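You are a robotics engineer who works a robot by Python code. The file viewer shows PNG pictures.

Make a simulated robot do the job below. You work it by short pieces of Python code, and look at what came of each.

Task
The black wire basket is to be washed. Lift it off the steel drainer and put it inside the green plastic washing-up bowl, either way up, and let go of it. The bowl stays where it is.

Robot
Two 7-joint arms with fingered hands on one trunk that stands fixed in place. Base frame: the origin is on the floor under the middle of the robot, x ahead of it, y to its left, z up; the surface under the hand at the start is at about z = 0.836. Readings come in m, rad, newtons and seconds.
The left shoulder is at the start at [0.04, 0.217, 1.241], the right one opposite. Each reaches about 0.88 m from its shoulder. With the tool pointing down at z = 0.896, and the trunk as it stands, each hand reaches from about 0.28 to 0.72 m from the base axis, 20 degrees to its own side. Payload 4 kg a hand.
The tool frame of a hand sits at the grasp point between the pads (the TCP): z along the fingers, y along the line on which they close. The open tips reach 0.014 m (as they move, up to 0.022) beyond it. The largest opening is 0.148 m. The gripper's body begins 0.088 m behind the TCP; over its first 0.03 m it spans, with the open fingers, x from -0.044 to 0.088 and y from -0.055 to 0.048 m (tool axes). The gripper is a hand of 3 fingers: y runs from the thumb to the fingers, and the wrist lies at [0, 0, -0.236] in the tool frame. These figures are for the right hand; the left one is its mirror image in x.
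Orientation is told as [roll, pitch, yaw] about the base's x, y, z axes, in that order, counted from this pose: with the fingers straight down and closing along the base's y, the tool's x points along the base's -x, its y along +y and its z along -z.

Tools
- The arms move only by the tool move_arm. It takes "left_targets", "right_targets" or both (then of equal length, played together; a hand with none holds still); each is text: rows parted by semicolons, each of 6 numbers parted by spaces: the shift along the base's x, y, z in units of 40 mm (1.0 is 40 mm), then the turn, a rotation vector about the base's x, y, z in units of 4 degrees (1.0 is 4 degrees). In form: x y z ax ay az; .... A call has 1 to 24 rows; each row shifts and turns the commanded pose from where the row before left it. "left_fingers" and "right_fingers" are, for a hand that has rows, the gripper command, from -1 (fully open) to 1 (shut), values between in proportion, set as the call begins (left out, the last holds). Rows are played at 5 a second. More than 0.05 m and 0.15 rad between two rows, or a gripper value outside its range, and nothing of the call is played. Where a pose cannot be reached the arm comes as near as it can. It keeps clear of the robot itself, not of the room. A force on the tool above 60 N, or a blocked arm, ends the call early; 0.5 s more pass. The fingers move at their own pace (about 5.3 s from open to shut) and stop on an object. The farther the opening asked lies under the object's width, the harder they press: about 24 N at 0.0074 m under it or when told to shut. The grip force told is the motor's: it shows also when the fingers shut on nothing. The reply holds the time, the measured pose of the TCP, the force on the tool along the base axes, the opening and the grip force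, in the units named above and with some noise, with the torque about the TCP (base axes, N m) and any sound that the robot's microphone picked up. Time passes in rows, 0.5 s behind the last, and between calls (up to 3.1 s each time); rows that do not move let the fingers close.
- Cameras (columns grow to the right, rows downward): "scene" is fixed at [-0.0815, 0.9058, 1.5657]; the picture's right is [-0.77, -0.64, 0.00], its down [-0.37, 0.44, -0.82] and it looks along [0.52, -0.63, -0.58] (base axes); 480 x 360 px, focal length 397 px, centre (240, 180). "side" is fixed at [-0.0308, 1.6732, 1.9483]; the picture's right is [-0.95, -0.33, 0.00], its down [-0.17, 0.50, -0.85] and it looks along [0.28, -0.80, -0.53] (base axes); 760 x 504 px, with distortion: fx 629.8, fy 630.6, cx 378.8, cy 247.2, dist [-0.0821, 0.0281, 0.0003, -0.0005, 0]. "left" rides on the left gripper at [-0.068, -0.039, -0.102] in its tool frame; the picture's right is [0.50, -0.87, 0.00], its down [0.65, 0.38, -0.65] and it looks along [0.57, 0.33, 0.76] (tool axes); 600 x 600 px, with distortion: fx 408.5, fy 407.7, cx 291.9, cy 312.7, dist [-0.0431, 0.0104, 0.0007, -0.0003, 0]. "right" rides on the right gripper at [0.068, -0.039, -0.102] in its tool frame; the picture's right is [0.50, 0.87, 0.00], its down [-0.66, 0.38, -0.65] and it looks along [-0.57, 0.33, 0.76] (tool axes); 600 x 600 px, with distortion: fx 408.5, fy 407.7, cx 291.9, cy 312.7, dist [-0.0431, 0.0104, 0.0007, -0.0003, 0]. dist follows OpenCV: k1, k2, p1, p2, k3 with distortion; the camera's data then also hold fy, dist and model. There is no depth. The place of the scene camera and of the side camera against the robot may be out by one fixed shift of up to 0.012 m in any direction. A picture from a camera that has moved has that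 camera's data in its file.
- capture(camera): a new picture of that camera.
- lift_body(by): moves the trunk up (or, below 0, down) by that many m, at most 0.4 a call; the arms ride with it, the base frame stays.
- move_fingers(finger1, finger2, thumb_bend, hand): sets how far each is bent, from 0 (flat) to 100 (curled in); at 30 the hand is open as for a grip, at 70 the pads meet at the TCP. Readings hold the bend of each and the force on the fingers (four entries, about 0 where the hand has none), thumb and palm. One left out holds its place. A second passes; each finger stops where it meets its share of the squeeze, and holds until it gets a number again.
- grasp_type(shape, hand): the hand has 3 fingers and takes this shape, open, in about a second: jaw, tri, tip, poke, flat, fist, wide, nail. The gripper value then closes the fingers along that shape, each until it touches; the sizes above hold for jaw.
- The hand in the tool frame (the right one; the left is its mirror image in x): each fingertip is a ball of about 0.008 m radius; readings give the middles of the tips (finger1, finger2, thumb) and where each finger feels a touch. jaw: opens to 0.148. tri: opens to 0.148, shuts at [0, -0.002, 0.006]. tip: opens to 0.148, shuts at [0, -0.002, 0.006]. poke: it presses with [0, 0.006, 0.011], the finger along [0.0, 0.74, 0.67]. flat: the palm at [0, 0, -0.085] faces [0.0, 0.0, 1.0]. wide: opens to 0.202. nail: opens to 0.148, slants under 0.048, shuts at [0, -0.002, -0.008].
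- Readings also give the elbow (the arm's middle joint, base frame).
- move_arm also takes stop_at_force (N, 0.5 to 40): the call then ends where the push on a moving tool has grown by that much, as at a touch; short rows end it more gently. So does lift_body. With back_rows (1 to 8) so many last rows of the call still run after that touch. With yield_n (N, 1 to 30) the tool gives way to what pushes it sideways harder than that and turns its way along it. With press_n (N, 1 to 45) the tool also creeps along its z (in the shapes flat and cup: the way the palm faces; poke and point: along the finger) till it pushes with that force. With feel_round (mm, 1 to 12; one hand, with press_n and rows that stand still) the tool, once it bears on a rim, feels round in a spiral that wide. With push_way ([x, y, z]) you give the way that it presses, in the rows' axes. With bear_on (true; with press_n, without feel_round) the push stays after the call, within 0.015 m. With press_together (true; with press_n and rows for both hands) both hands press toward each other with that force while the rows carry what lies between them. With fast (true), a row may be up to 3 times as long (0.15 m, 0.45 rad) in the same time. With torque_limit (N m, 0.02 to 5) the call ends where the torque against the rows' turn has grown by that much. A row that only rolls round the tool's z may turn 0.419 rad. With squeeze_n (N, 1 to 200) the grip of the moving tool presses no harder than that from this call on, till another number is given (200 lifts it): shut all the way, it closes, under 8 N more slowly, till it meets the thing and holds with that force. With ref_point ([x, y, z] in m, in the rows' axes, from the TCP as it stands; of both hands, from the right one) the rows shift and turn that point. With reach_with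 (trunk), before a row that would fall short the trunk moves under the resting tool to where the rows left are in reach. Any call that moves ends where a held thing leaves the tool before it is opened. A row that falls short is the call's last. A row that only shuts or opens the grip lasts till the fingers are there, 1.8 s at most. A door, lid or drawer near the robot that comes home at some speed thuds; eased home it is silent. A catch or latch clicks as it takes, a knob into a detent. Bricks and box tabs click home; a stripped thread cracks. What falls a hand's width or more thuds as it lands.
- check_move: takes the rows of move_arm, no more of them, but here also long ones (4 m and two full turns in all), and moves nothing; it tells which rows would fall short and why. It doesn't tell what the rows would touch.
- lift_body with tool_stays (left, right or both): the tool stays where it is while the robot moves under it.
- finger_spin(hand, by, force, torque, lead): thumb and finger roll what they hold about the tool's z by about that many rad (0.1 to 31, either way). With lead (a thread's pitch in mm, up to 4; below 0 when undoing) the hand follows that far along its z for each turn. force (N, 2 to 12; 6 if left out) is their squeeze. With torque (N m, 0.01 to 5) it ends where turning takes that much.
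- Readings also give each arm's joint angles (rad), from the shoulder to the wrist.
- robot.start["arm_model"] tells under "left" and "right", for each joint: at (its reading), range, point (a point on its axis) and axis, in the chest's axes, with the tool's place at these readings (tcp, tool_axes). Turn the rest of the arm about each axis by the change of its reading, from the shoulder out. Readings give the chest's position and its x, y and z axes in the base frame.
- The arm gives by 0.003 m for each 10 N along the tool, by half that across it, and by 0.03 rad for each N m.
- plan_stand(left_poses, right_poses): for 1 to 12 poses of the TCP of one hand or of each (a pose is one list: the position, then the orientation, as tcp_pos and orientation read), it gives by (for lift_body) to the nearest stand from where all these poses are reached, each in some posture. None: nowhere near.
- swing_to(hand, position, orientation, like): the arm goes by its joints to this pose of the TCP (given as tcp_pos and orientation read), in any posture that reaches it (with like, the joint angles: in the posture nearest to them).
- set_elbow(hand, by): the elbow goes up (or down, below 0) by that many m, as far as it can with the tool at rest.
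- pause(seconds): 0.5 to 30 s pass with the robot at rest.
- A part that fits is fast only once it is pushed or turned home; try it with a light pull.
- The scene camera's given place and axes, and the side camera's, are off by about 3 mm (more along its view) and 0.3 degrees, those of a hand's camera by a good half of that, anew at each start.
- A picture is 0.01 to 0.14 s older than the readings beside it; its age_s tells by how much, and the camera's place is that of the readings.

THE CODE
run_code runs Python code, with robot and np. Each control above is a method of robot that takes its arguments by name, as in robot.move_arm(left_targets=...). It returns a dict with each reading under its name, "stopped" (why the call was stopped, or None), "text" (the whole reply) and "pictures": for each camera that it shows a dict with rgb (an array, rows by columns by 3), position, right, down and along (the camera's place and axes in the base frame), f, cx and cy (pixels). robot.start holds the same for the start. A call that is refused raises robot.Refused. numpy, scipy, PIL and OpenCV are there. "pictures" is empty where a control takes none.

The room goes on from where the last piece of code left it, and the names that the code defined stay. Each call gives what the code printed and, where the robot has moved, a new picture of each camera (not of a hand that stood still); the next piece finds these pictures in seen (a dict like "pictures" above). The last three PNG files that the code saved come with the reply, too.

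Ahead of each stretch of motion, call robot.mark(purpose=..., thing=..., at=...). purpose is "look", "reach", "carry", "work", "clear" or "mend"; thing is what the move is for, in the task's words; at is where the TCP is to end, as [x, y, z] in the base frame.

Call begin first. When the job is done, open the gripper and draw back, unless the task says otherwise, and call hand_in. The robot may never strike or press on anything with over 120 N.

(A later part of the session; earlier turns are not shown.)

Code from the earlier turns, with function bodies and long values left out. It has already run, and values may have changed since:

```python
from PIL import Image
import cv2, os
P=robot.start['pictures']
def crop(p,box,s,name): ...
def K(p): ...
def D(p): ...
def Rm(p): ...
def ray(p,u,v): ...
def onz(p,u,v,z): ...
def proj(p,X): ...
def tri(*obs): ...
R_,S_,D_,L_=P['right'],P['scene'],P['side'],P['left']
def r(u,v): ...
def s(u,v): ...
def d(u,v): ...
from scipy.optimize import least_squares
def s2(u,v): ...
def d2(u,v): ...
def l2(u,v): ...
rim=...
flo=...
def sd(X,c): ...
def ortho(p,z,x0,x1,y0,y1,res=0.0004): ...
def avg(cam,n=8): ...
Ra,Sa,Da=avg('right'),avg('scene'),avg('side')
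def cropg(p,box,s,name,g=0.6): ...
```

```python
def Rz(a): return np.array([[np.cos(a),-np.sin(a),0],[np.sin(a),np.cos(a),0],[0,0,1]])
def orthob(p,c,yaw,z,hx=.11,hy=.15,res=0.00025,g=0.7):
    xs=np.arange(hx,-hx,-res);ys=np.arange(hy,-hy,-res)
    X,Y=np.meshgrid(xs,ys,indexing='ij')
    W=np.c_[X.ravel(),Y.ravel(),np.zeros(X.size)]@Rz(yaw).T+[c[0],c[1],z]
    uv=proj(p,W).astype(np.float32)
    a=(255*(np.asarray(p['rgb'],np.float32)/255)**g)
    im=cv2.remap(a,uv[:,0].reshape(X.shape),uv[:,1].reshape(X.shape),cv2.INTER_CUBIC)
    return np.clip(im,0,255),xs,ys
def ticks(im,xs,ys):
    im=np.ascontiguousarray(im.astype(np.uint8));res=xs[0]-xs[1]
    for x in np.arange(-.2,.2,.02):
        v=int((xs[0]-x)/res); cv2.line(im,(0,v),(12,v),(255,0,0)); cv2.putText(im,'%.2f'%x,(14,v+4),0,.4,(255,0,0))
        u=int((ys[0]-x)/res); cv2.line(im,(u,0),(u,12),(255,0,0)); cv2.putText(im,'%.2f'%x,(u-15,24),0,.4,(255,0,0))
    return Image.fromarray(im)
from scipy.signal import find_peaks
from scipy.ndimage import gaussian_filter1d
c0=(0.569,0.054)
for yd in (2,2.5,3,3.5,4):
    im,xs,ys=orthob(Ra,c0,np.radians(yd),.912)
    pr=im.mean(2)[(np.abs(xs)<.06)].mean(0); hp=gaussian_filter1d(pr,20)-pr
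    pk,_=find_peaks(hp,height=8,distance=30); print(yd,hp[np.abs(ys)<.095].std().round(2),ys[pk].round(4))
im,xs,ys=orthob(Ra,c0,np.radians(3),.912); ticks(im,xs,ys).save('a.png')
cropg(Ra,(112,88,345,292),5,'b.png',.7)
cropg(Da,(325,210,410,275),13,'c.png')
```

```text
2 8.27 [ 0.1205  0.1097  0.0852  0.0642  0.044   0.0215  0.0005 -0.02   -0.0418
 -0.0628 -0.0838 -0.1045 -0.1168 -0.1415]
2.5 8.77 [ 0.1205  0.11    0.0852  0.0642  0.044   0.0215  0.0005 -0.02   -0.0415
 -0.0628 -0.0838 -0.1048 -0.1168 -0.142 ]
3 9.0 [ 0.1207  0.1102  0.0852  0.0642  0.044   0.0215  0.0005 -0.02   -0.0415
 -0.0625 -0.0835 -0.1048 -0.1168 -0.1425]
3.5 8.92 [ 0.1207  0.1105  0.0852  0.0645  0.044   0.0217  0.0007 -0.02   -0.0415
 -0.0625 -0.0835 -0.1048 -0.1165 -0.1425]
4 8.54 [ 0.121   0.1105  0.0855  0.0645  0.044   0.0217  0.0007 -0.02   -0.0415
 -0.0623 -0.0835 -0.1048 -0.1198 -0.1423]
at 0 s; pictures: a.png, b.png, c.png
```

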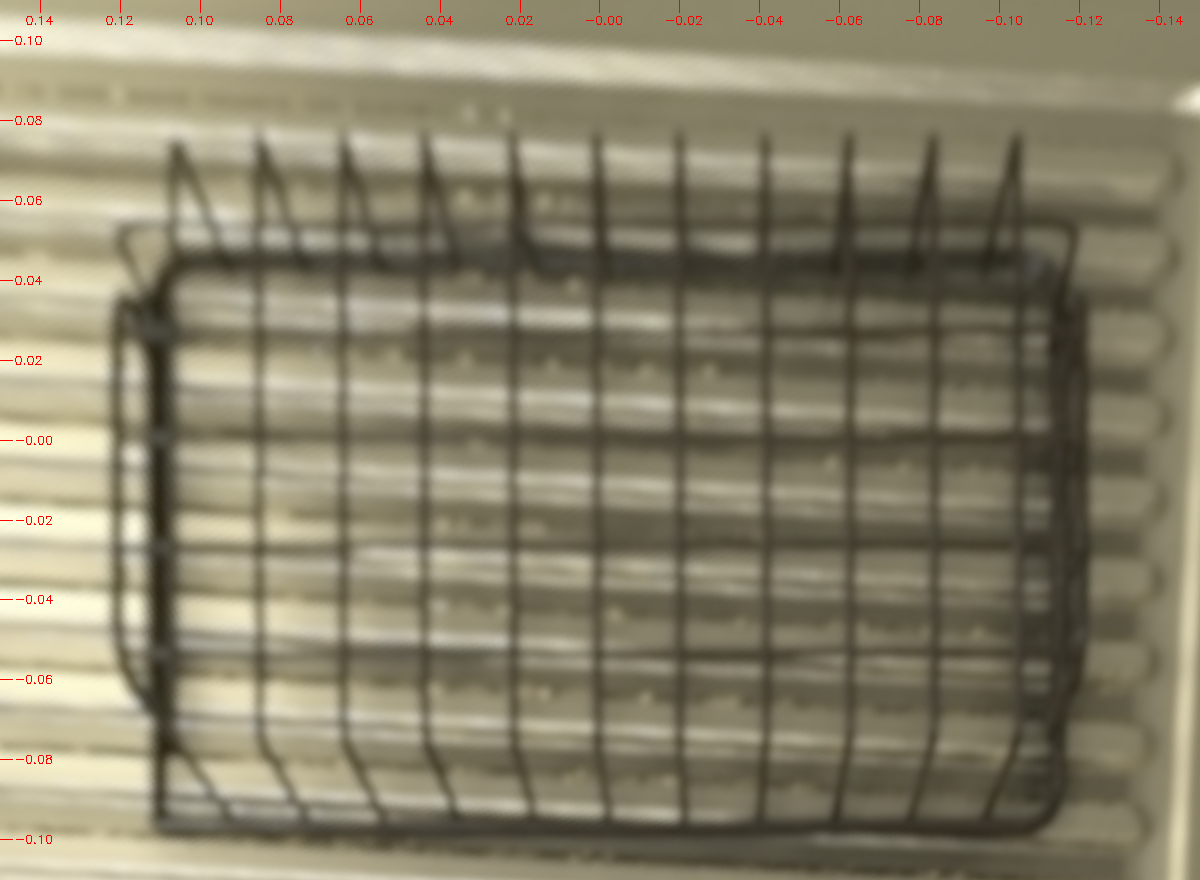

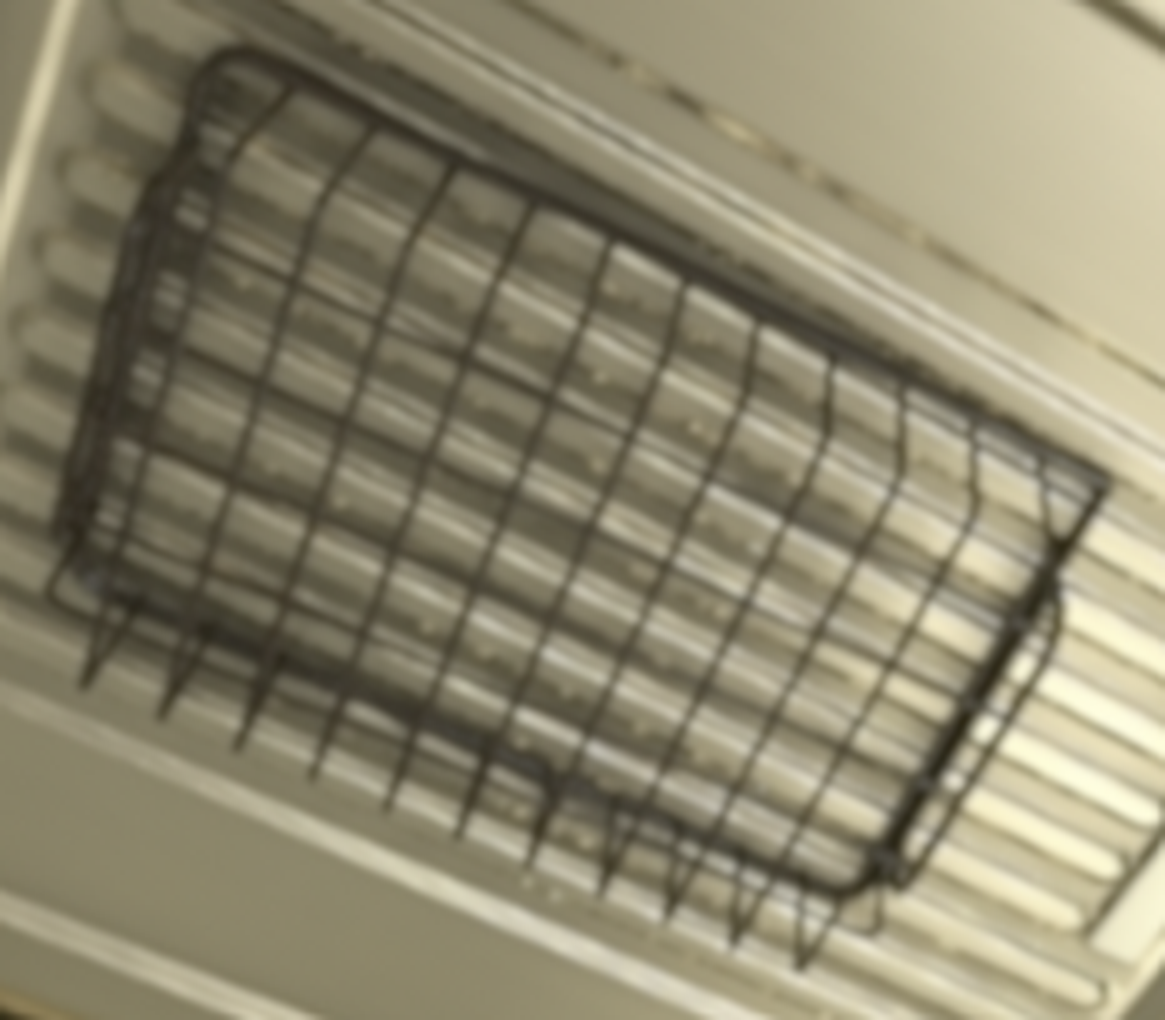

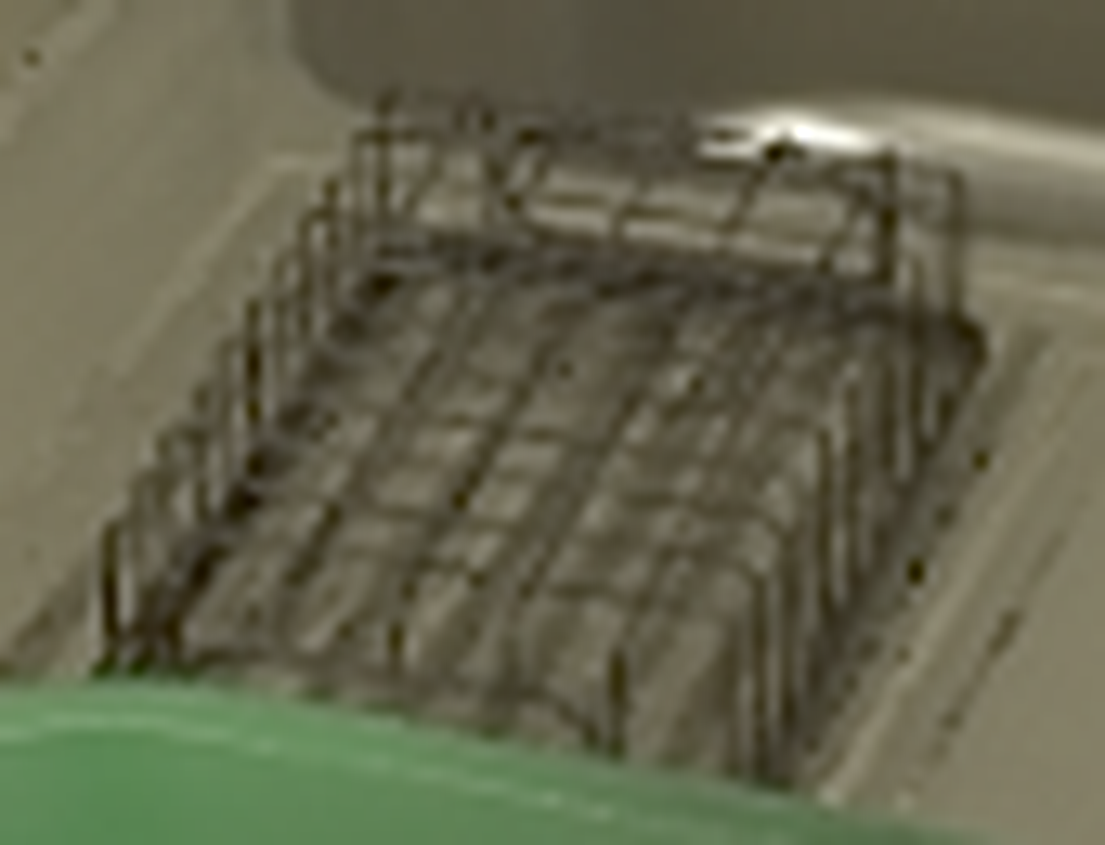

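```python
import itertools
from scipy.optimize import linprog
px,py=0.027,0.0211
cells=[(i*px,j*py) for i in (-1.5,-.5,.5,1.5) for j in np.arange(-4.5,5)]
U=np.array([[0,-1],[.866,.5],[-.866,.5]])  # thumb, finger at +x, finger at -x (base axes at yaw 0)
res=[]
for t in itertools.permutations(cells,3):
    t=np.array(t); c=t.mean(0)
    if np.linalg.norm(c)>.016: continue
    A=[];b=[]
    for u,q in zip(U,t):
        A.append(np.array([1,0,u[0],-u[1]])/4.5);b.append(q[0]/4.5)
        A.append(np.array([0,1,u[1],u[0]])/1.5);b.append(q[1]/1.5)
    A=np.array(A);b=np.array(b);x=np.linalg.lstsq(A,b,rcond=None)[0]
    e=np.abs(A@x-b).max()*1000; rr=np.hypot(*x[2:]); yw=np.degrees(np.arctan2(x[3],x[2]))
    if e<.8 and -61<yw<61: res.append((round(e,2),round(rr,4),round(yw,1),x[:2].round(4).tolist(),(t/[px,py]).round(1).tolist(),((A@x-b).reshape(3,2)*[4500,1500]).round(1).tolist()))
for q in sorted(res): print(q)
```

```text
(np.float64(0.53), np.float64(0.0284), np.float64(-60.0), [-0.0135, 0.0035], [[-1.5, -0.5], [0.5, -0.5], [-0.5, 1.5]], [[2.4, -0.2], [-2.4, -0.2], [0.0, 0.3]])
(np.float64(0.53), np.float64(0.0284), np.float64(-60.0), [0.0135, 0.0035], [[-0.5, -0.5], [1.5, -0.5], [0.5, 1.5]], [[2.4, -0.2], [-2.4, -0.2], [0.0, 0.3]])
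(np.float64(0.53), np.float64(0.0284), np.float64(0.0), [-0.0135, -0.0035], [[-0.5, -1.5], [0.5, 0.5], [-1.5, 0.5]], [[0.0, -0.3], [-2.4, 0.2], [2.4, 0.2]])
(np.float64(0.53), np.float64(0.0284), np.float64(-0.0), [0.0135, -0.0035], [[0.5, -1.5], [1.5, 0.5], [-0.5, 0.5]], [[-0.0, -0.3], [-2.4, 0.2], [2.4, 0.2]])
(np.float64(0.53), np.float64(0.0284), np.float64(60.0), [-0.0135, 0.0035], [[0.5, -0.5], [-0.5, 1.5], [-1.5, -0.5]], [[-2.4, -0.2], [-0.0, 0.3], [2.4, -0.2]])
(np.float64(0.53), np.float64(0.0284), np.float64(60.0), [0.0135, 0.0035], [[1.5, -0.5], [0.5, 1.5], [-0.5, -0.5]], [[-2.4, -0.2], [-0.0, 0.3], [2.4, -0.2]])
(np.float64(0.75), np.float64(0.0504), np.float64(-46.4), [-0.0045, 0.0035], [[-1.5, -1.5], [1.5, -0.5], [-0.5, 2.5]], [[-0.5, 0.4], [3.4, -0.2], [-2.9, -0.2]])
(np.float64(0.75), np.float64(0.0504), np.float64(-13.6), [-0.0045, -0.0035], [[-0.5, -2.5], [1.5, 0.5], [-1.5, 1.5]], [[-2.9, 0.2], [3.4, 0.2], [-0.5, -0.4]])
(np.float64(0.75), np.float64(0.0504), np.float64(13.6), [0.0045, -0.0035], [[0.5, -2.5], [1.5, 1.5], [-1.5, 0.5]], [[2.9, 0.2], [0.5, -0.4], [-3.4, 0.2]])
(np.float64(0.75), np.float64(0.0504), np.float64(46.4), [0.0045, 0.0035], [[1.5, -1.5], [0.5, 2.5], [-1.5, -0.5]], [[0.5, 0.4], [2.9, -0.2], [-3.4, -0.2]])
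at 0 s; pictures: none, as the robot has not moved
```

```python
from scipy.spatial.transform import Rotation as Rot
def ease(n): t=np.linspace(0,1,n+1); return t*t*(3-2*t)
def bez(C,n):
    from math import comb
    C=np.array(C,float);m=len(C)-1;t=np.linspace(0,1,400)[:,None]
    B=sum(comb(m,i)*t**i*(1-t)**(m-i)*C[i] for i in range(m+1))
    L=np.r_[0,np.cumsum(np.linalg.norm(np.diff(B,axis=0),axis=1))]
    return np.c_[tuple(np.interp(ease(n)*L[-1],L,B[:,k]) for k in range(3))]
def rows(path,rv=(0,0,0)):
    n=len(path)-1;dp=np.diff(path,axis=0)/.04;dr=np.outer(np.diff(ease(n)),np.degrees(rv))/4
    return '; '.join(' '.join('%.4f'%v for v in np.r_[a,b]) for a,b in zip(dp,dr))
def show(o):
    for k in ('stopped','time','left_tcp_pos','left_orientation','left_wrist_force','left_ft_torque','left_opening','left_finger_force','left_bend','left_finger forces','left_fingertips','left_elbow','right_tcp_pos'): print(k,o.get(k))
yaw=np.radians(3.1); cb=np.array([0.569,0.0547,0.912])
g=cb+Rz(yaw)@[0,0.0105,0]
p0=np.array(robot.start['left_tcp_pos']); q0=np.array(robot.start['right_tcp_pos'])
pre=np.r_[g[:2],0.965]
LP=bez([p0,p0+[.09,-.06,-.10],pre+[0,.02,.12],pre],18); RP=bez([q0,q0+[0,-.13,0]],10); RP=np.r_[RP,np.repeat(RP[-1:],8,0)]
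print(robot.check_move(left_targets=rows(LP,(0,0,yaw)),right_targets=rows(RP))['text'])
full=np.array([p0,pre,np.r_[g[:2],.91],np.r_[g[:2],1.0],[.54,.2,1.1],[.457,.534,1.1],[.457,.534,.90]])
print(robot.check_move(left_targets=rows(full))['text'])
print(LP.round(3))
```

```text
left hand would fall short: row 11, 12, 13, 14, 15, 16, 17 (row 11: joint 1, 2 at its end (1 is at the shoulder); short by 0.027 m and 0.0 rad; another posture of the arm reaches the last pose; with reach_with the robot looks for a place from which the rows are in reach)
left fingertips at the last pose, as now bent (base frame): [[0.637, 0.109, 0.961], [0.495, 0.101, 0.961], [0.573, -0.018, 0.961]]
right fingertips at the last pose, as now bent (base frame): [[0.308, -0.041, 1.29], [0.45, -0.041, 1.29], [0.379, -0.164, 1.29]]
left hand would fall short: row 1, 2, 3, 4 (row 1: joint 1, 2 at its end (1 is at the shoulder); short by 0.166 m and 0.0 rad; another posture of the arm reaches the last pose; with reach_with the robot looks for a place from which the rows are in reach)
left fingertips at the last pose, as now bent (base frame): [[0.527, 0.574, 0.896], [0.385, 0.574, 0.896], [0.456, 0.451, 0.896]]
[[0.346 0.359 1.293]
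 [0.348 0.357 1.29 ]
 [0.356 0.351 1.281]
 [0.368 0.342 1.269]
 [0.383 0.328 1.253]
 [0.401 0.309 1.234]
 [0.421 0.288 1.214]
 [0.441 0.263 1.192]
 [0.462 0.236 1.169]
 [0.483 0.208 1.146]
 [0.502 0.18  1.122]
 [0.52  0.153 1.097]
 [0.536 0.128 1.072]
 [0.549 0.106 1.047]
 [0.559 0.089 1.023]
 [0.565 0.076 1.   ]
 [0.568 0.069 0.982]
 [0.568 0.066 0.969]
 [0.568 0.065 0.965]]
at 0 s; pictures: scene, side
```

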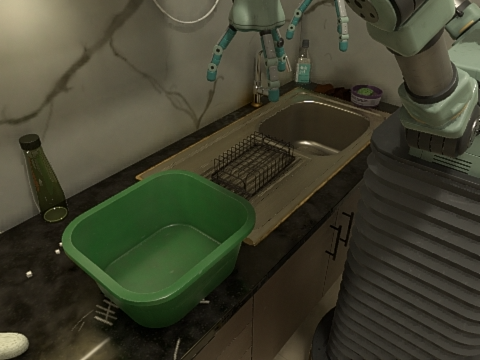

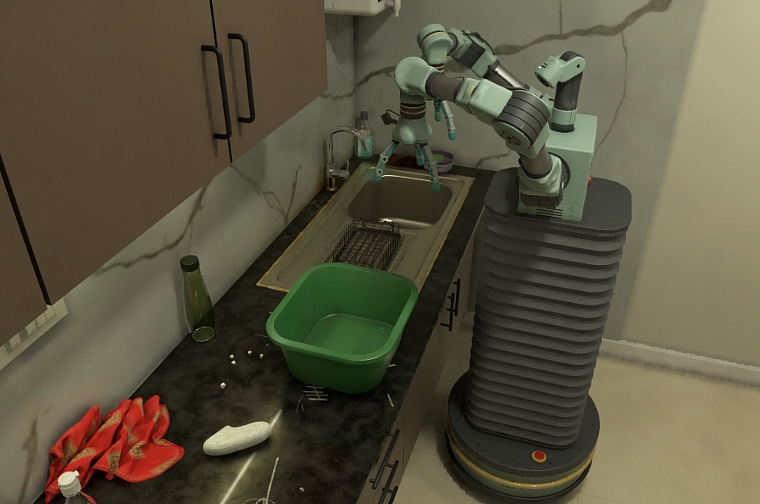

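```python
AM=robot.start['arm_model']['left']; CP=np.array(robot.start['chest position']); CA=np.array(robot.start['chest axes']).T
lo,hi=np.array(AM['range']).T; qa=np.array(AM['at'])
def fk(q):
    R=np.eye(3);t=np.zeros(3);pts=[]
    for i in range(7):
        p=np.array(AM['point'][i]);a=np.array(AM['axis'][i]);a=a/np.linalg.norm(a)
        pts.append(R@p+t)
        Ri=Rot.from_rotvec(a*(q[i]-qa[i])).as_matrix()
        t=R@(p-Ri@p)+t;R=R@Ri
    pts.append(R@np.array(AM['tcp'])+t)
    return np.array(pts)@CA.T+CP, CA@R@np.array(AM['tool_axes']).T
R0=np.diag([-1.,1,-1])
def ik(p,yw,q0,el=None,w=.01):
    def f(q):
        pts,R=fk(q)
        e=np.r_[pts[-1]-p,.3*Rot.from_matrix(R@(Rz(yw)@R0).T).as_rotvec(),w*.1*(q-q0)]
        return np.r_[e,.03*(pts[3]-el)] if el is not None else e
    o=least_squares(f,np.clip(q0,lo+.01,hi-.01),bounds=(lo,hi)); return o.x,np.linalg.norm(o.fun[:6])
print(fk(qa)[0].round(3))
rng=np.random.default_rng(0);sol=[]
for i in range(60):
    q,e=ik(pre,yaw,rng.uniform(lo,hi),el=np.array([.39,.25,1.27]),w=.001)
    if e<.003 and not any(np.abs(q-s_).max()<.2 for s_ in sol): sol.append(q)
for q in sol:
    print(q.round(2),fk(q)[0][3].round(3),np.linalg.norm(q-qa).round(2))
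    T=np.array([fk(qa+(q-qa)*t)[0][-1] for t in np.linspace(0,1,7)]);print(T.round(2).tolist())
```

```text
[[0.042 0.146 1.242]
 [0.042 0.216 1.242]
 [0.047 0.294 1.319]
 [0.087 0.466 1.506]
 [0.175 0.443 1.53 ]
 [0.343 0.356 1.533]
 [0.343 0.356 1.478]
 [0.343 0.356 1.297]]
[ 1.71  0.24 -1.97  1.31 -1.77  1.49 -0.94] [0.401 0.274 1.28 ] 3.82
[[0.34, 0.36, 1.3], [0.34, 0.46, 1.23], [0.37, 0.47, 1.11], [0.43, 0.38, 1.01], [0.49, 0.24, 0.96], [0.52, 0.12, 0.95], [0.57, 0.07, 0.96]]
[ 1.11  0.13 -0.82  1.31  2.86  2.71 -1.84] [0.378 0.241 1.098] 5.17
[[0.34, 0.36, 1.3], [0.26, 0.3, 1.37], [0.22, 0.42, 1.49], [0.28, 0.65, 1.41], [0.45, 0.69, 1.16], [0.61, 0.43, 0.97], [0.57, 0.07, 0.97]]
[ 1.44  0.28 -1.48  1.31  2.07 -1.94 -3.  ] [0.398 0.287 1.198] 6.24
[[0.34, 0.36, 1.3], [0.42, 0.36, 1.32], [0.52, 0.45, 1.36], [0.64, 0.53, 1.25], [0.72, 0.41, 1.07], [0.68, 0.19, 0.96], [0.57, 0.07, 0.97]]
[ 1.77  0.21 -2.09  1.31  2.3  -1.39  3.  ] [0.4   0.266 1.298] 7.83
[[0.34, 0.36, 1.3], [0.4, 0.37, 1.31], [0.5, 0.43, 1.32], [0.64, 0.44, 1.22], [0.73, 0.28, 1.07], [0.67, 0.1, 0.97], [0.57, 0.07, 0.96]]
at 0 s; pictures: none, as the robot has not moved
```

```python
qg=sol[0]
out=[]
for tp in [(.45,.33,1.18),(.48,.28,1.16),(.50,.24,1.13),(.46,.28,1.2),(.52,.22,1.16),(.42,.3,1.2),(.53,.18,1.12)]:
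  for ez in (1.2,1.26,1.32,1.38):
    def f(q):
        pts,R=fk(q)
        return np.r_[pts[-1]-tp,.3*Rot.from_matrix(R@(Rz(yaw)@R0).T).as_rotvec(),.3*(pts[3][2]-ez)]
    o=least_squares(f,qg,bounds=(lo,hi));q=o.x
    F=[fk(qa+(q-qa)*t) for t in np.linspace(0,1,21)]
    T=np.array([a[0][-1] for a in F]);tilt=max(np.degrees(np.arccos(min(1,-a[1][2,2]))) for a in F)
    L=np.linalg.norm(np.diff(T,axis=0),axis=1).sum()
    print(tp,ez,q.round(2),'err %.3f'%np.linalg.norm(o.fun),'total %.2f'%(L+np.linalg.norm(pre-tp)),'tilt %.0f'%tilt,'zmin %.2f ymax %.2f'%(T[:,2].min(),T[:,1].max()))
# wall cabinet corner
o_,d_=ray(D_,327,88)
for x in (.5,.55,.6,.65): print((o_+d_*(x-o_[0])/d_[0]).round(3))
print(onz(D_,130,398,.85),onz(R_,200,345,.85))
```

```text
(0.45, 0.33, 1.18) 1.2 [ 1.63  0.96 -1.09  1.79 -2.7   2.86 -1.93] err 0.023 total 0.83 tilt 16 zmin 1.13 ymax 0.49
(0.45, 0.33, 1.18) 1.26 [ 1.67  0.95 -1.13  1.78 -2.69  2.86 -1.93] err 0.006 total 0.83 tilt 17 zmin 1.13 ymax 0.50
(0.45, 0.33, 1.18) 1.32 [ 1.91  0.99 -1.48  1.77 -2.23  2.43 -1.61] err 0.000 total 0.81 tilt 24 zmin 1.13 ymax 0.48
(0.45, 0.33, 1.18) 1.38 [ 2.25  0.96 -1.98  1.77 -1.85  2.04 -1.44] err 0.000 total 0.82 tilt 32 zmin 1.12 ymax 0.47
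(0.48, 0.28, 1.16) 1.2 [ 1.56  0.81 -1.06  1.74 -2.78  2.86 -1.86] err 0.018 total 0.83 tilt 18 zmin 1.11 ymax 0.49
(0.48, 0.28, 1.16) 1.26 [ 1.59  0.8  -1.09  1.72 -2.77  2.86 -1.86] err 0.001 total 0.83 tilt 19 zmin 1.11 ymax 0.49
(0.48, 0.28, 1.16) 1.32 [ 1.87  0.86 -1.51  1.72 -2.17  2.3  -1.45] err 0.000 total 0.80 tilt 27 zmin 1.11 ymax 0.48
(0.48, 0.28, 1.16) 1.38 [ 2.15  0.83 -1.94  1.72 -1.81  1.93 -1.32] err 0.000 total 0.79 tilt 34 zmin 1.11 ymax 0.47
(0.5, 0.24, 1.13) 1.2 [ 1.48  0.69 -1.03  1.7  -2.86  2.85 -1.81] err 0.010 total 0.83 tilt 19 zmin 1.08 ymax 0.50
(0.5, 0.24, 1.13) 1.26 [ 1.59  0.73 -1.2   1.69 -2.53  2.55 -1.56] err 0.000 total 0.81 tilt 23 zmin 1.09 ymax 0.49
(0.5, 0.24, 1.13) 1.32 [ 1.85  0.76 -1.59  1.69 -2.08  2.12 -1.3 ] err 0.000 total 0.78 tilt 30 zmin 1.09 ymax 0.47
(0.5, 0.24, 1.13) 1.38 [ 2.1   0.72 -1.99  1.69 -1.74  1.78 -1.2 ] err 0.000 total 0.78 tilt 37 zmin 1.09 ymax 0.47
(0.46, 0.28, 1.2) 1.2 [ 1.69  0.84 -1.12  1.76 -2.66  2.86 -1.81] err 0.028 total 0.83 tilt 20 zmin 1.13 ymax 0.49
(0.46, 0.28, 1.2) 1.26 [ 1.72  0.83 -1.15  1.75 -2.65  2.86 -1.82] err 0.011 total 0.84 tilt 21 zmin 1.14 ymax 0.49
(0.46, 0.28, 1.2) 1.32 [ 1.84  0.85 -1.33  1.74 -2.36  2.59 -1.61] err 0.000 total 0.82 tilt 25 zmin 1.14 ymax 0.48
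(0.46, 0.28, 1.2) 1.38 [ 2.15  0.85 -1.79  1.74 -1.91  2.15 -1.38] err 0.000 total 0.81 tilt 33 zmin 1.14 ymax 0.47
(0.52, 0.22, 1.16) 1.2 [ 1.57  0.62 -1.07  1.58 -2.86  2.86 -1.85] err 0.018 total 0.86 tilt 22 zmin 1.09 ymax 0.50
(0.52, 0.22, 1.16) 1.26 [ 1.6   0.61 -1.09  1.56 -2.85  2.86 -1.85] err 0.001 total 0.87 tilt 23 zmin 1.09 ymax 0.50
(0.52, 0.22, 1.16) 1.32 [ 1.82  0.66 -1.47  1.56 -2.22  2.3  -1.43] err 0.000 total 0.82 tilt 31 zmin 1.10 ymax 0.48
(0.52, 0.22, 1.16) 1.38 [ 2.06  0.65 -1.87  1.56 -1.81  1.93 -1.28] err 0.000 total 0.81 tilt 38 zmin 1.10 ymax 0.47
(0.42, 0.3, 1.2) 1.2 [ 1.7   0.94 -1.1   1.9  -2.58  2.86 -1.76] err 0.027 total 0.81 tilt 18 zmin 1.15 ymax 0.48
(0.42, 0.3, 1.2) 1.26 [ 1.73  0.94 -1.13  1.89 -2.57  2.86 -1.77] err 0.010 total 0.81 tilt 19 zmin 1.15 ymax 0.48
(0.42, 0.3, 1.2) 1.32 [ 1.88  0.96 -1.34  1.88 -2.28  2.58 -1.55] err 0.000 total 0.79 tilt 23 zmin 1.15 ymax 0.47
(0.42, 0.3, 1.2) 1.38 [ 2.23  0.96 -1.84  1.88 -1.87  2.14 -1.35] err 0.000 total 0.79 tilt 31 zmin 1.14 ymax 0.46
(0.53, 0.18, 1.12) 1.2 [ 1.49  0.52 -1.06  1.57 -2.86  2.77 -1.72] err 0.009 total 0.85 tilt 23 zmin 1.06 ymax 0.50
(0.53, 0.18, 1.12) 1.26 [ 1.6   0.56 -1.23  1.56 -2.52  2.48 -1.48] err 0.000 total 0.82 tilt 27 zmin 1.07 ymax 0.49
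(0.53, 0.18, 1.12) 1.32 [ 1.82  0.59 -1.6   1.56 -2.06  2.07 -1.23] err 0.000 total 0.79 tilt 34 zmin 1.07 ymax 0.48
(0.53, 0.18, 1.12) 1.38 [ 2.04  0.54 -1.97  1.56 -1.7   1.73 -1.14] err 0.000 total 0.78 tilt 41 zmin 1.08 ymax 0.47
[0.5   0.47  1.526]
[0.55  0.356 1.486]
[0.6   0.243 1.446]
[0.65  0.13  1.406]
[0.88216996 0.85705075 0.85      ] [0.87925127 0.13615442 0.85      ]
at 0 s; pictures: none, as the robot has not moved
```

```python
cands={'down':[p0,p0+[0,0,-.25],pre+[-.1,.1,.1],pre],
'down2':[p0,[.35,.33,1.05],[.36,.25,1.03],[.45,.1,1.02],pre],
'fwd':[p0,[.5,.38,1.15],[.57,.3,1.08],pre+[0,0,.1],pre],
'in':[p0,[.33,.25,1.15],[.38,.15,1.02],pre+[0,0,.08],pre],
'out':[p0,[.36,.48,1.12],[.5,.42,1.08],pre+[0,0,.12],pre]}
for k,C in cands.items():
    print(k,robot.check_move(left_targets=rows(bez(C,18),(0,0,yaw)),right_targets=rows(RP))['text'].split('\n')[0])
```

```text
down left hand would fall short: row 12, 13, 14, 15, 16, 17, 18 (row 12: joint 1, 2 at its end (1 is at the shoulder); short by 0.014 m and 0.0 rad; another posture of the arm reaches the last pose; with reach_with the robot looks for a place from which the rows are in reach)
down2 left hand would fall short: row 12, 13, 14, 15, 16, 17 (row 12: joint 1, 2 at its end (1 is at the shoulder); short by 0.021 m and 0.0 rad; another posture of the arm reaches the last pose; with reach_with the robot looks for a place from which the rows are in reach)
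fwd left hand would fall short: row 11, 12, 13, 14, 15, 16, 17 (row 11: joint 1, 2 at its end (1 is at the shoulder); short by 0.012 m and 0.0 rad; another posture of the arm reaches the last pose; with reach_with the robot looks for a place from which the rows are in reach)
in left hand would fall short: row 12, 13, 14, 15, 16, 17 (row 12: joint 1, 2 at its end (1 is at the shoulder); short by 0.043 m and 0.0 rad; another posture of the arm reaches the last pose; with reach_with the robot looks for a place from which the rows are in reach)
out left hand would fall short: row 12, 13, 14, 15, 16, 17, 18 (row 12: joint 1, 2 at its end (1 is at the shoulder); short by 0.021 m and 0.0 rad; another posture of the arm reaches the last pose; with reach_with the robot looks for a place from which the rows are in reach)
at 0 s; pictures: scene, side
```

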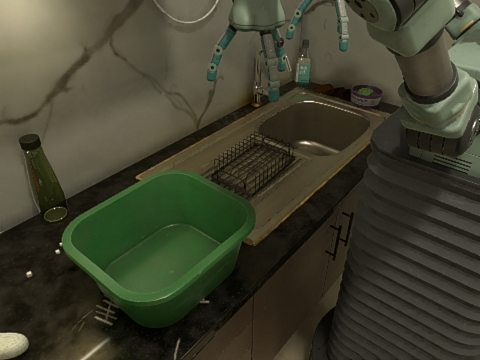

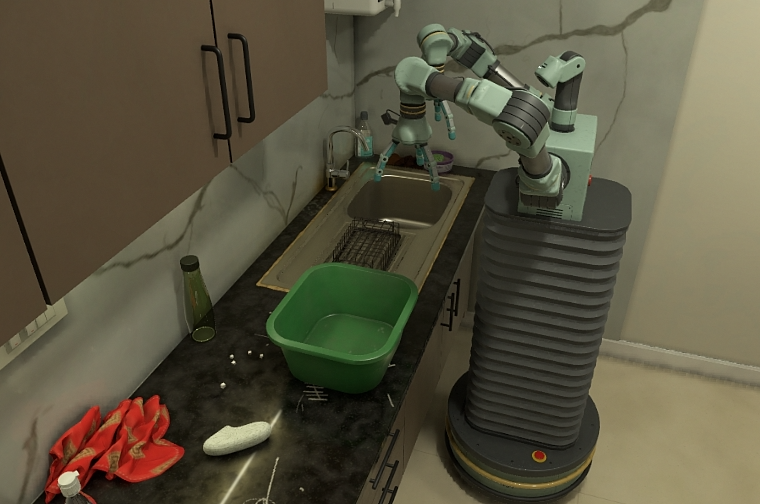

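```python
tp=np.array([.455,.265,1.16])
def f(q):
    pts,R=fk(q)
    return np.r_[pts[-1]-tp,.3*Rot.from_matrix(R@(Rz(yaw)@R0).T).as_rotvec(),.3*(pts[3][2]-1.35)]
qm=least_squares(f,qg,bounds=(lo,hi)).x; print(qm.round(2))
F=[fk(qa+(qm-qa)*t) for t in np.linspace(0,1,21)]
tips=np.array(robot.start['left_fingertips'])
zmin=min((tips@R.T+p[-1])[:,2].min() for p,R in F); xmax=max(p[5][0] for p,R in F); print(zmin,xmax)
assert zmin>1.05 and xmax<.47
robot.mark(purpose='reach',thing='black wire basket',at=[float(g[0]),float(g[1]),0.91])
o=robot.swing_to(hand='left',position=tp.tolist(),orientation=[0,0,float(yaw)],like=qm.tolist()); print(o['text'])
p1=np.array(o['left_tcp_pos'])
LP=bez([p1,p1+[.05,-.07,-.05],pre+[0,.01,.08],pre],15); RP=bez([q0,q0+[0,-.12,0]],9); RP=np.r_[RP,np.repeat(RP[-1:],6,0)]
print(robot.check_move(left_targets=rows(LP),right_targets=rows(RP))['text'])
full=np.array([p1,pre,np.r_[g[:2],.91],np.r_[g[:2],1.0],[.54,.2,1.1],[.457,.534,1.1],[.457,.534,.90]])
print(robot.check_move(left_targets=rows(full))['text'])
```

```text
[ 2.02  0.87 -1.7   1.84 -1.96  2.1  -1.26]
1.0840965965273812 0.4552440696673642
time: 5.7
left_tcp_pos: [0.4549, 0.2645, 1.1598]
left_orientation: [-0.001, 0.003, 0.06]
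left_wrist_force: [0.0, -0.3, -0.4]
left_ft_torque: [-0.03, -0.02, 0.0]
left_opening: 0.1478
left_finger_force: 0.1
left_shape: jaw
left_bend: [30.0, 30.0, 30.0]
left_finger forces: [0.1, 0.1, 0.1, 0.0, 0.1, 0.0]
left_fingertips: [[-0.0712, 0.0405, 0.0056], [0.071, 0.0411, 0.0069], [0.0001, -0.0823, 0.0068]]
left_joint angles: [2.023, 0.869, -1.693, 1.848, -1.953, 2.11, -1.25]
left_elbow: [0.2732, 0.4786, 1.3505]
right_tcp_pos: [0.3806, 0.0492, 1.295]
right_orientation: [-0.001, 0.001, 0.0]
right_wrist_force: [0.2, 0.6, 0.9]
right_ft_torque: [0.0, 0.0, 0.01]
right_opening: 0.1479
right_finger_force: 0.0
right_shape: jaw
right_bend: [30.0, 30.0, 30.0]
right_finger forces: [0.0, 0.0, 0.1, 0.0, 0.0, 0.1]
right_fingertips: [[0.071, 0.0411, 0.0062], [-0.0715, 0.0409, 0.0058], [-0.0005, -0.0823, 0.0061]]
right_joint angles: [2.175, 0.086, -1.405, 1.492, -1.789, 2.264, 2.283]
right_elbow: [0.3407, -0.2169, 1.4535]
trunk travel left (down, up): [-0.411, 0.095]
chest position: [0.0053, 0.0022, 1.2399]
chest axes: [[1.0, 0.0, -0.0043], [0.0, 1.0, -0.0015], [0.0043, 0.0015, 1.0]]
every row is in reach
left fingertips at the last pose, as now bent (base frame): [[0.637, 0.11, 0.959], [0.496, 0.103, 0.959], [0.573, -0.016, 0.959]]
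right fingertips at the last pose, as now bent (base frame): [[0.308, -0.031, 1.29], [0.45, -0.031, 1.29], [0.379, -0.154, 1.29]]
every row is in reach
left fingertips at the last pose, as now bent (base frame): [[0.526, 0.579, 0.894], [0.384, 0.572, 0.894], [0.462, 0.453, 0.894]]
at 6 s; pictures: scene, left, side
```

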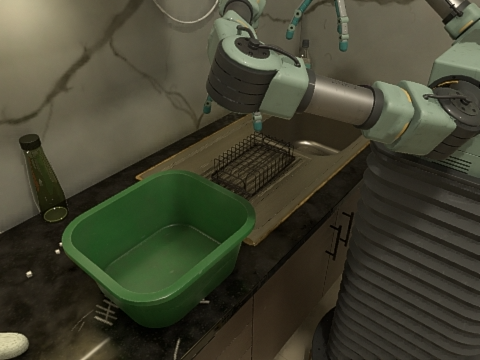

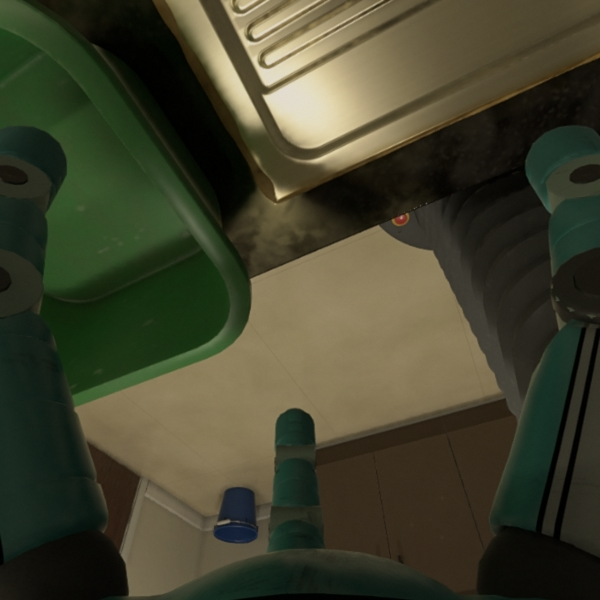

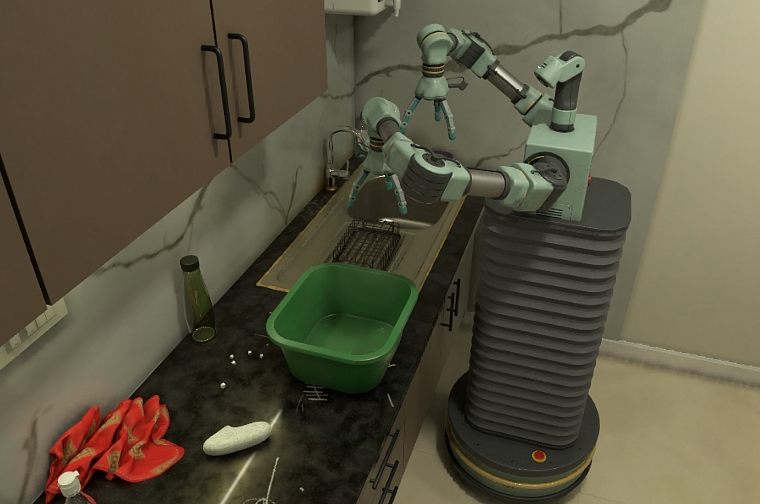

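```python
L1=seen['left']
robot.mark(purpose='reach',thing='black wire basket',at=[float(v) for v in pre])
o=robot.move_arm(left_targets=rows(LP),right_targets=rows(RP),left_fingers=0.054); show(o)
La=avg('left',4)
im,xs,ys=orthob(La,cb,yaw,.912); ticks(im,xs,ys).save('a.png')
cropg(La,(0,0,600,420),2,'b.png',.7)
```

```text
stopped None
time 9.9
left_tcp_pos [0.5681, 0.0653, 0.9653]
left_orientation [-0.001, 0.003, 0.06]
left_wrist_force [-0.1, 0.0, 0.1]
left_ft_torque [-0.02, 0.01, 0.01]
left_opening 0.0703
left_finger_force 0.0
left_bend [51.0, 52.0, 51.0]
left_finger forces [0.0, 0.0, 0.0, 0.0, 0.0, 0.1]
left_fingertips [[-0.0368, 0.0221, 0.0068], [0.0377, 0.022, 0.0053], [0.0002, -0.0424, 0.0053]]
left_elbow [0.399, 0.2873, 1.2389]
right_tcp_pos [0.3797, -0.0735, 1.2955]
at 10 s; pictures: scene, right, left, side, a.png, b.png
```

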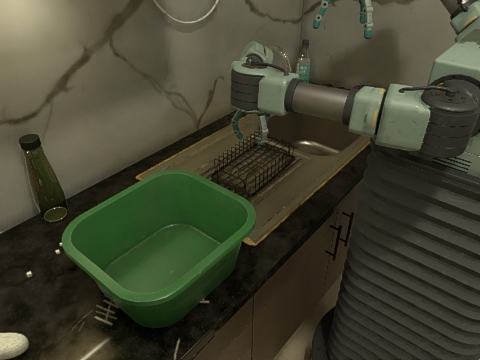

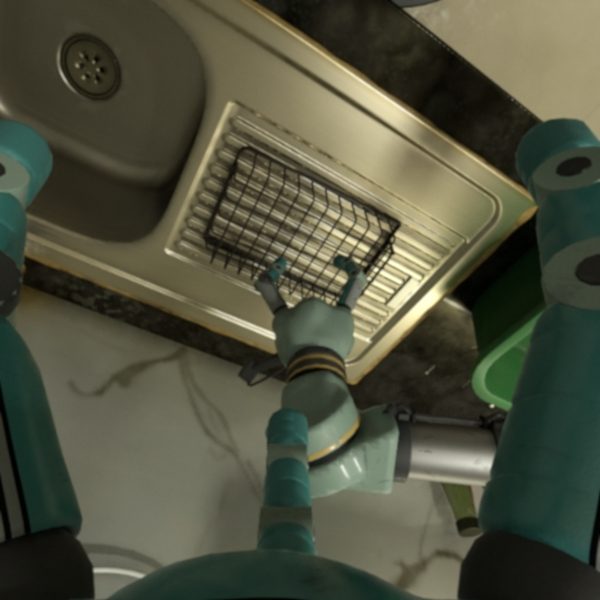

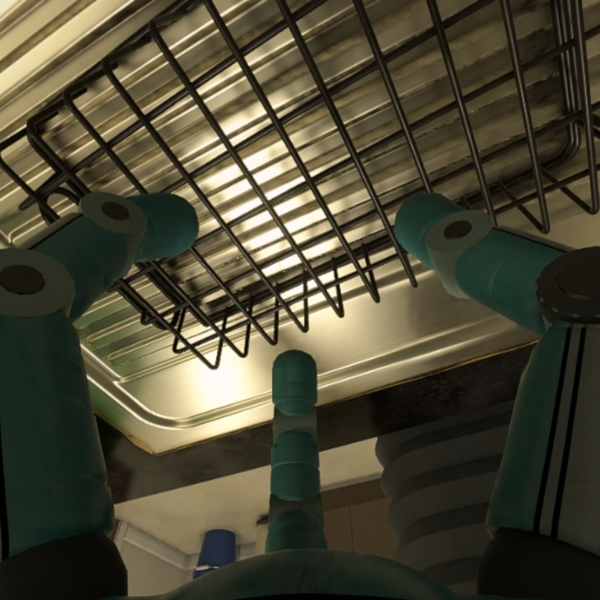

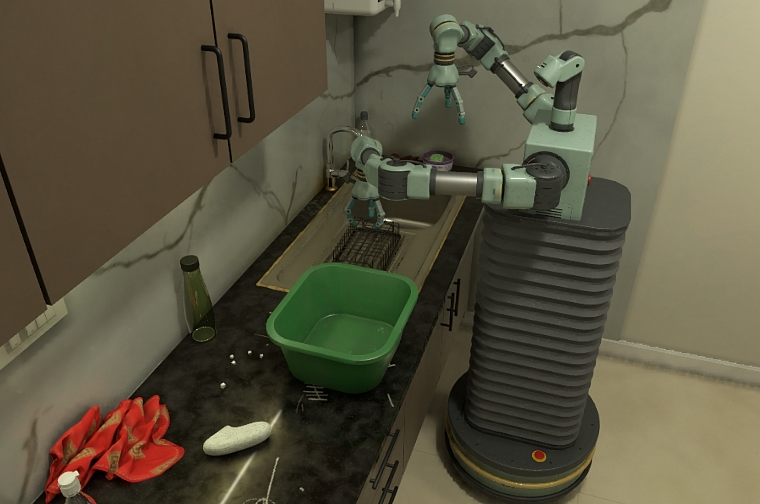

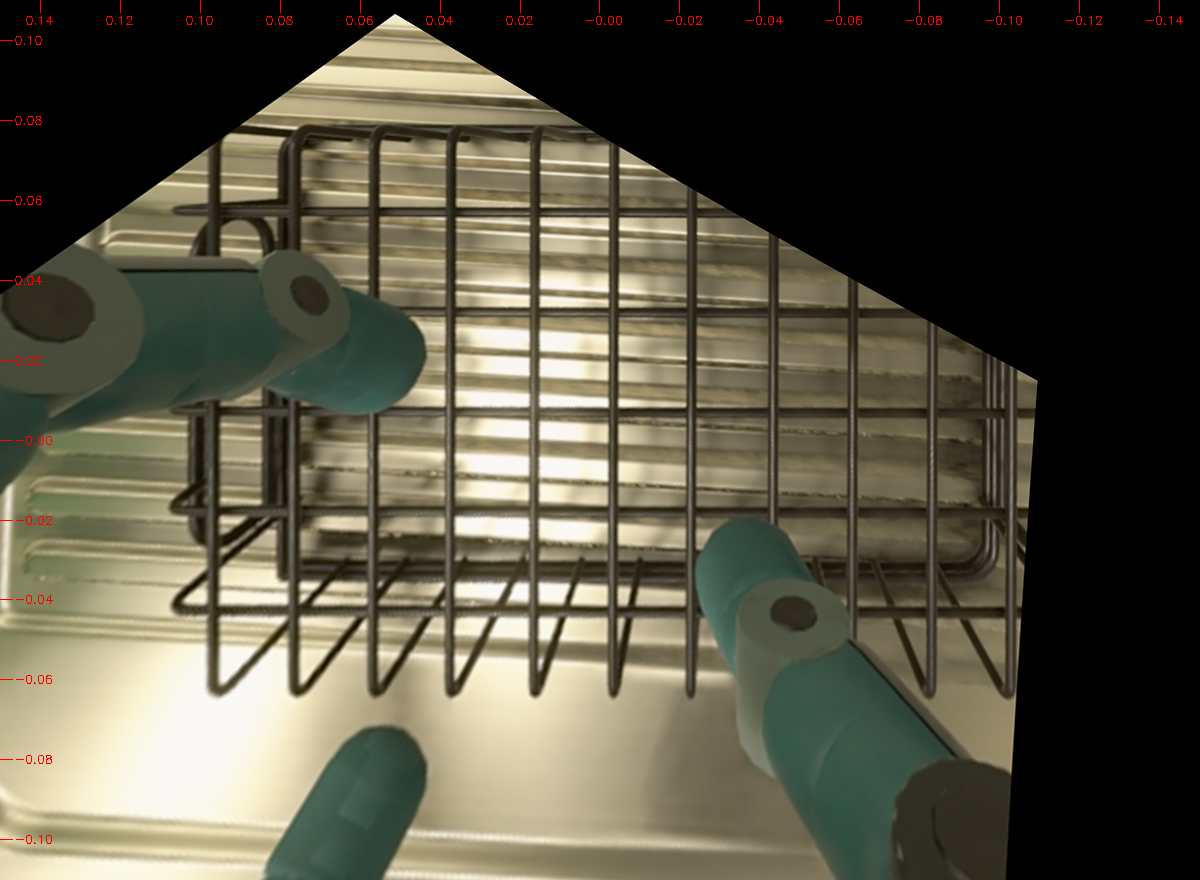

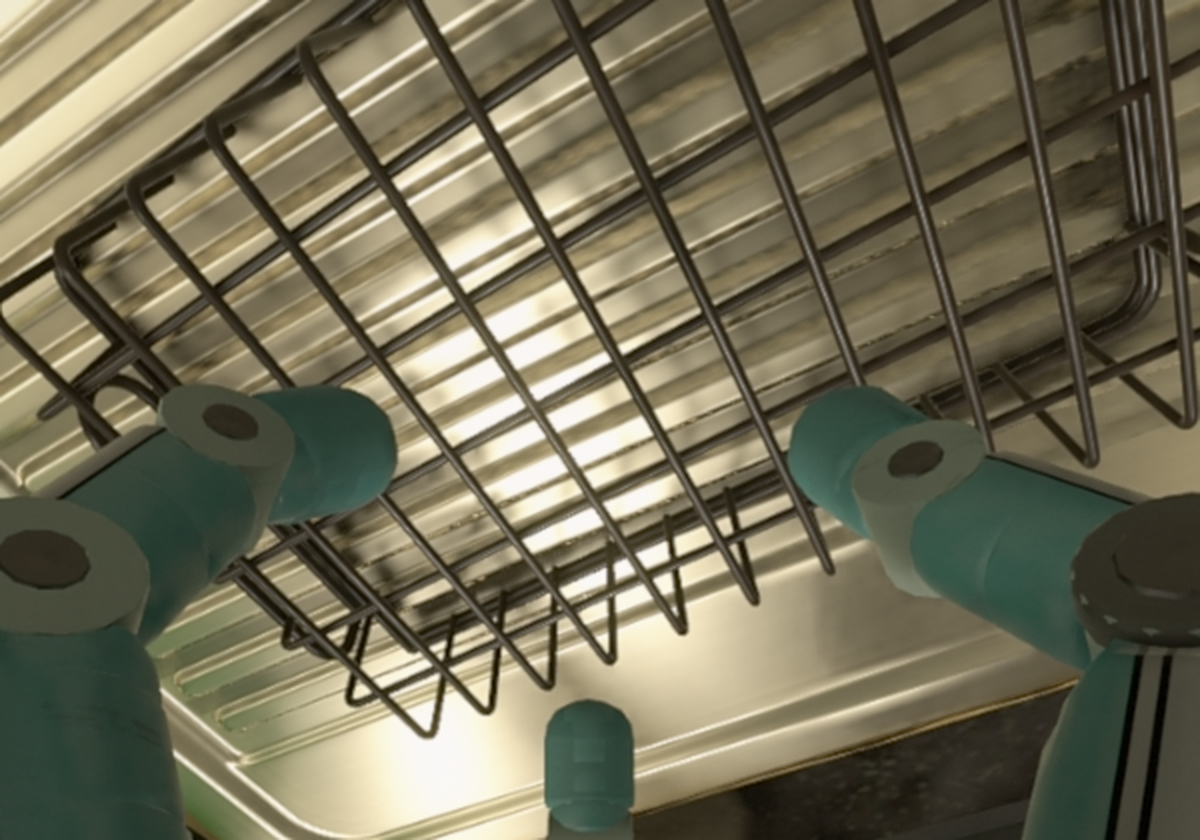

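```python
Rb=avg('right',6)
def wires(p,z,axis,band,lim,c=cb,yw=yaw,h=10):
    im,xs,ys=orthob(p,c,yw,z)
    gr=im.mean(2)
    if axis=='y': pr=np.median(gr[(xs>band[0])&(xs<band[1])],0);co=ys
    else: pr=np.median(gr[:,(ys>band[0])&(ys<band[1])],1);co=xs
    pr=gaussian_filter1d(pr,3);hp=gaussian_filter1d(pr,25)-pr
    pk,_=find_peaks(hp,height=h,distance=55); w=co[pk]; return w[(w>lim[0])&(w<lim[1])]
for z in (.895,.898,.901):
    print('z',z)
    for nm,p,band,lim in (('R1',Ra,(-.06,.06),(-.095,.095)),('R2',Rb,(-.07,0),(-.095,.095)),('L',La,(-.015,.04),(-.07,.05))):
        w=wires(p,z,'y',band,lim);k=np.round((w-.002)/.0217);print(nm,np.polyfit(k,w,1).round(5),w.round(4))
    for nm,p,band in (('R1',Ra,(-.09,.09)),('L',La,(-.015,.04))):
        print(nm,'x',wires(p,z-.002,'x',band,(-.06,.07),h=6).round(4))
def toolR(o,h='left'): return Rot.from_euler('xyz',o[h+'_orientation']).as_matrix()@R0
Rt=toolR(o);pt=np.array(o['left_tcp_pos'])
print('tips px',proj(La,np.array(o['left_fingertips'])@Rt.T+pt).round(1))
def onplane(u,v,n,dd):
    a,b=ray(La,u,v);a=Rt.T@(a-pt);b=Rt.T@b;return a+b*(dd-n@a)/(n@b)
for dd in (.008,.009,.01):
    print(dd,'thumb',onplane(457.5,229.5,np.array([-1,0,0]),dd).round(4))
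    for uv in ((115,210.5),(20,279)):
        X=onplane(*uv,np.array([-.5,-.866,0]),dd);print('  f1',(X@[-.866,.5,0]).round(4),X[2].round(4))
im=np.ascontiguousarray((255*(La['rgb']/255)**.6).astype(np.uint8));im=cv2.resize(im,None,fx=3,fy=3,interpolation=cv2.INTER_CUBIC)
for t in np.array(o['left_fingertips'])@Rt.T+pt:
    v=t-La['position'];v/=np.linalg.norm(v);a=np.cross(v,[0,0,1]);a/=np.linalg.norm(a);b=np.cross(v,a)
    for th in np.linspace(0,6.28,40):
        u=(proj(La,t+.008*(a*np.cos(th)+b*np.sin(th)))[0]+.5)*3-.5;cv2.circle(im,(int(u[0]),int(u[1])),1,(255,0,0),-1)
Image.fromarray(im[480:1320,200:1560]).save('a.png')
```

```text
z 0.895
R1 [0.0219  0.00128] [ 0.0885  0.067   0.046   0.0227  0.001  -0.0203 -0.0428 -0.0645 -0.0863]
R2 [0.0219  0.00217] [ 0.0677  0.0467  0.0235  0.0017 -0.0195 -0.0418 -0.0635 -0.0853]
L [ 0.02234 -0.00062] [ 0.0442  0.0212 -0.0008 -0.0223 -0.0455 -0.0678]
R1 x [ 0.0537  0.0372  0.0102 -0.017  -0.0335 -0.0548]
L x [ 0.0562  0.0422  0.028  -0.0005 -0.0278 -0.056 ]
z 0.898
R1 [0.02178 0.00108] [ 0.088   0.0662  0.0455  0.0225  0.001  -0.0205 -0.0428 -0.0643 -0.086 ]
R2 [0.02178 0.00126] [ 0.0665  0.0455  0.0225  0.001  -0.0203 -0.0425 -0.064  -0.0858]
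L [ 0.02196 -0.00106] [ 0.043   0.0205 -0.001  -0.0225 -0.0453 -0.067 ]
R1 x [ 0.052   0.0355  0.0085 -0.0183 -0.0348 -0.056 ]
L x [ 0.0562  0.0285  0.0007 -0.026  -0.0538]
z 0.901
R1 [0.02164 0.00089] [ 0.0872  0.0657  0.045   0.022   0.0007 -0.0205 -0.0428 -0.064  -0.0855]
R2 [0.02167 0.0004 ] [ 0.0652  0.0445  0.0215 -0.     -0.021  -0.043  -0.0645 -0.0863]
L [ 0.02156 -0.00155] [ 0.0417  0.0195 -0.0015 -0.0225 -0.045  -0.0663]
R1 x [ 0.0502  0.0337  0.007  -0.0198 -0.036  -0.057 ]
L x [ 0.0565  0.0292  0.0017 -0.0245 -0.0518]
tips px [[160.3 221.2]
 [288.3 370.1]
 [413.3 222.6]]
0.008 thumb [-0.008  -0.0503 -0.0185]
  f1 0.0527 -0.011
  f1 0.059 -0.0436
0.009 thumb [-0.009  -0.0502 -0.0199]
  f1 0.0525 -0.0125
  f1 0.0587 -0.0445
0.01 thumb [-0.01   -0.05   -0.0213]
  f1 0.0522 -0.014
  f1 0.0584 -0.0455
at 10 s; pictures: a.png
```

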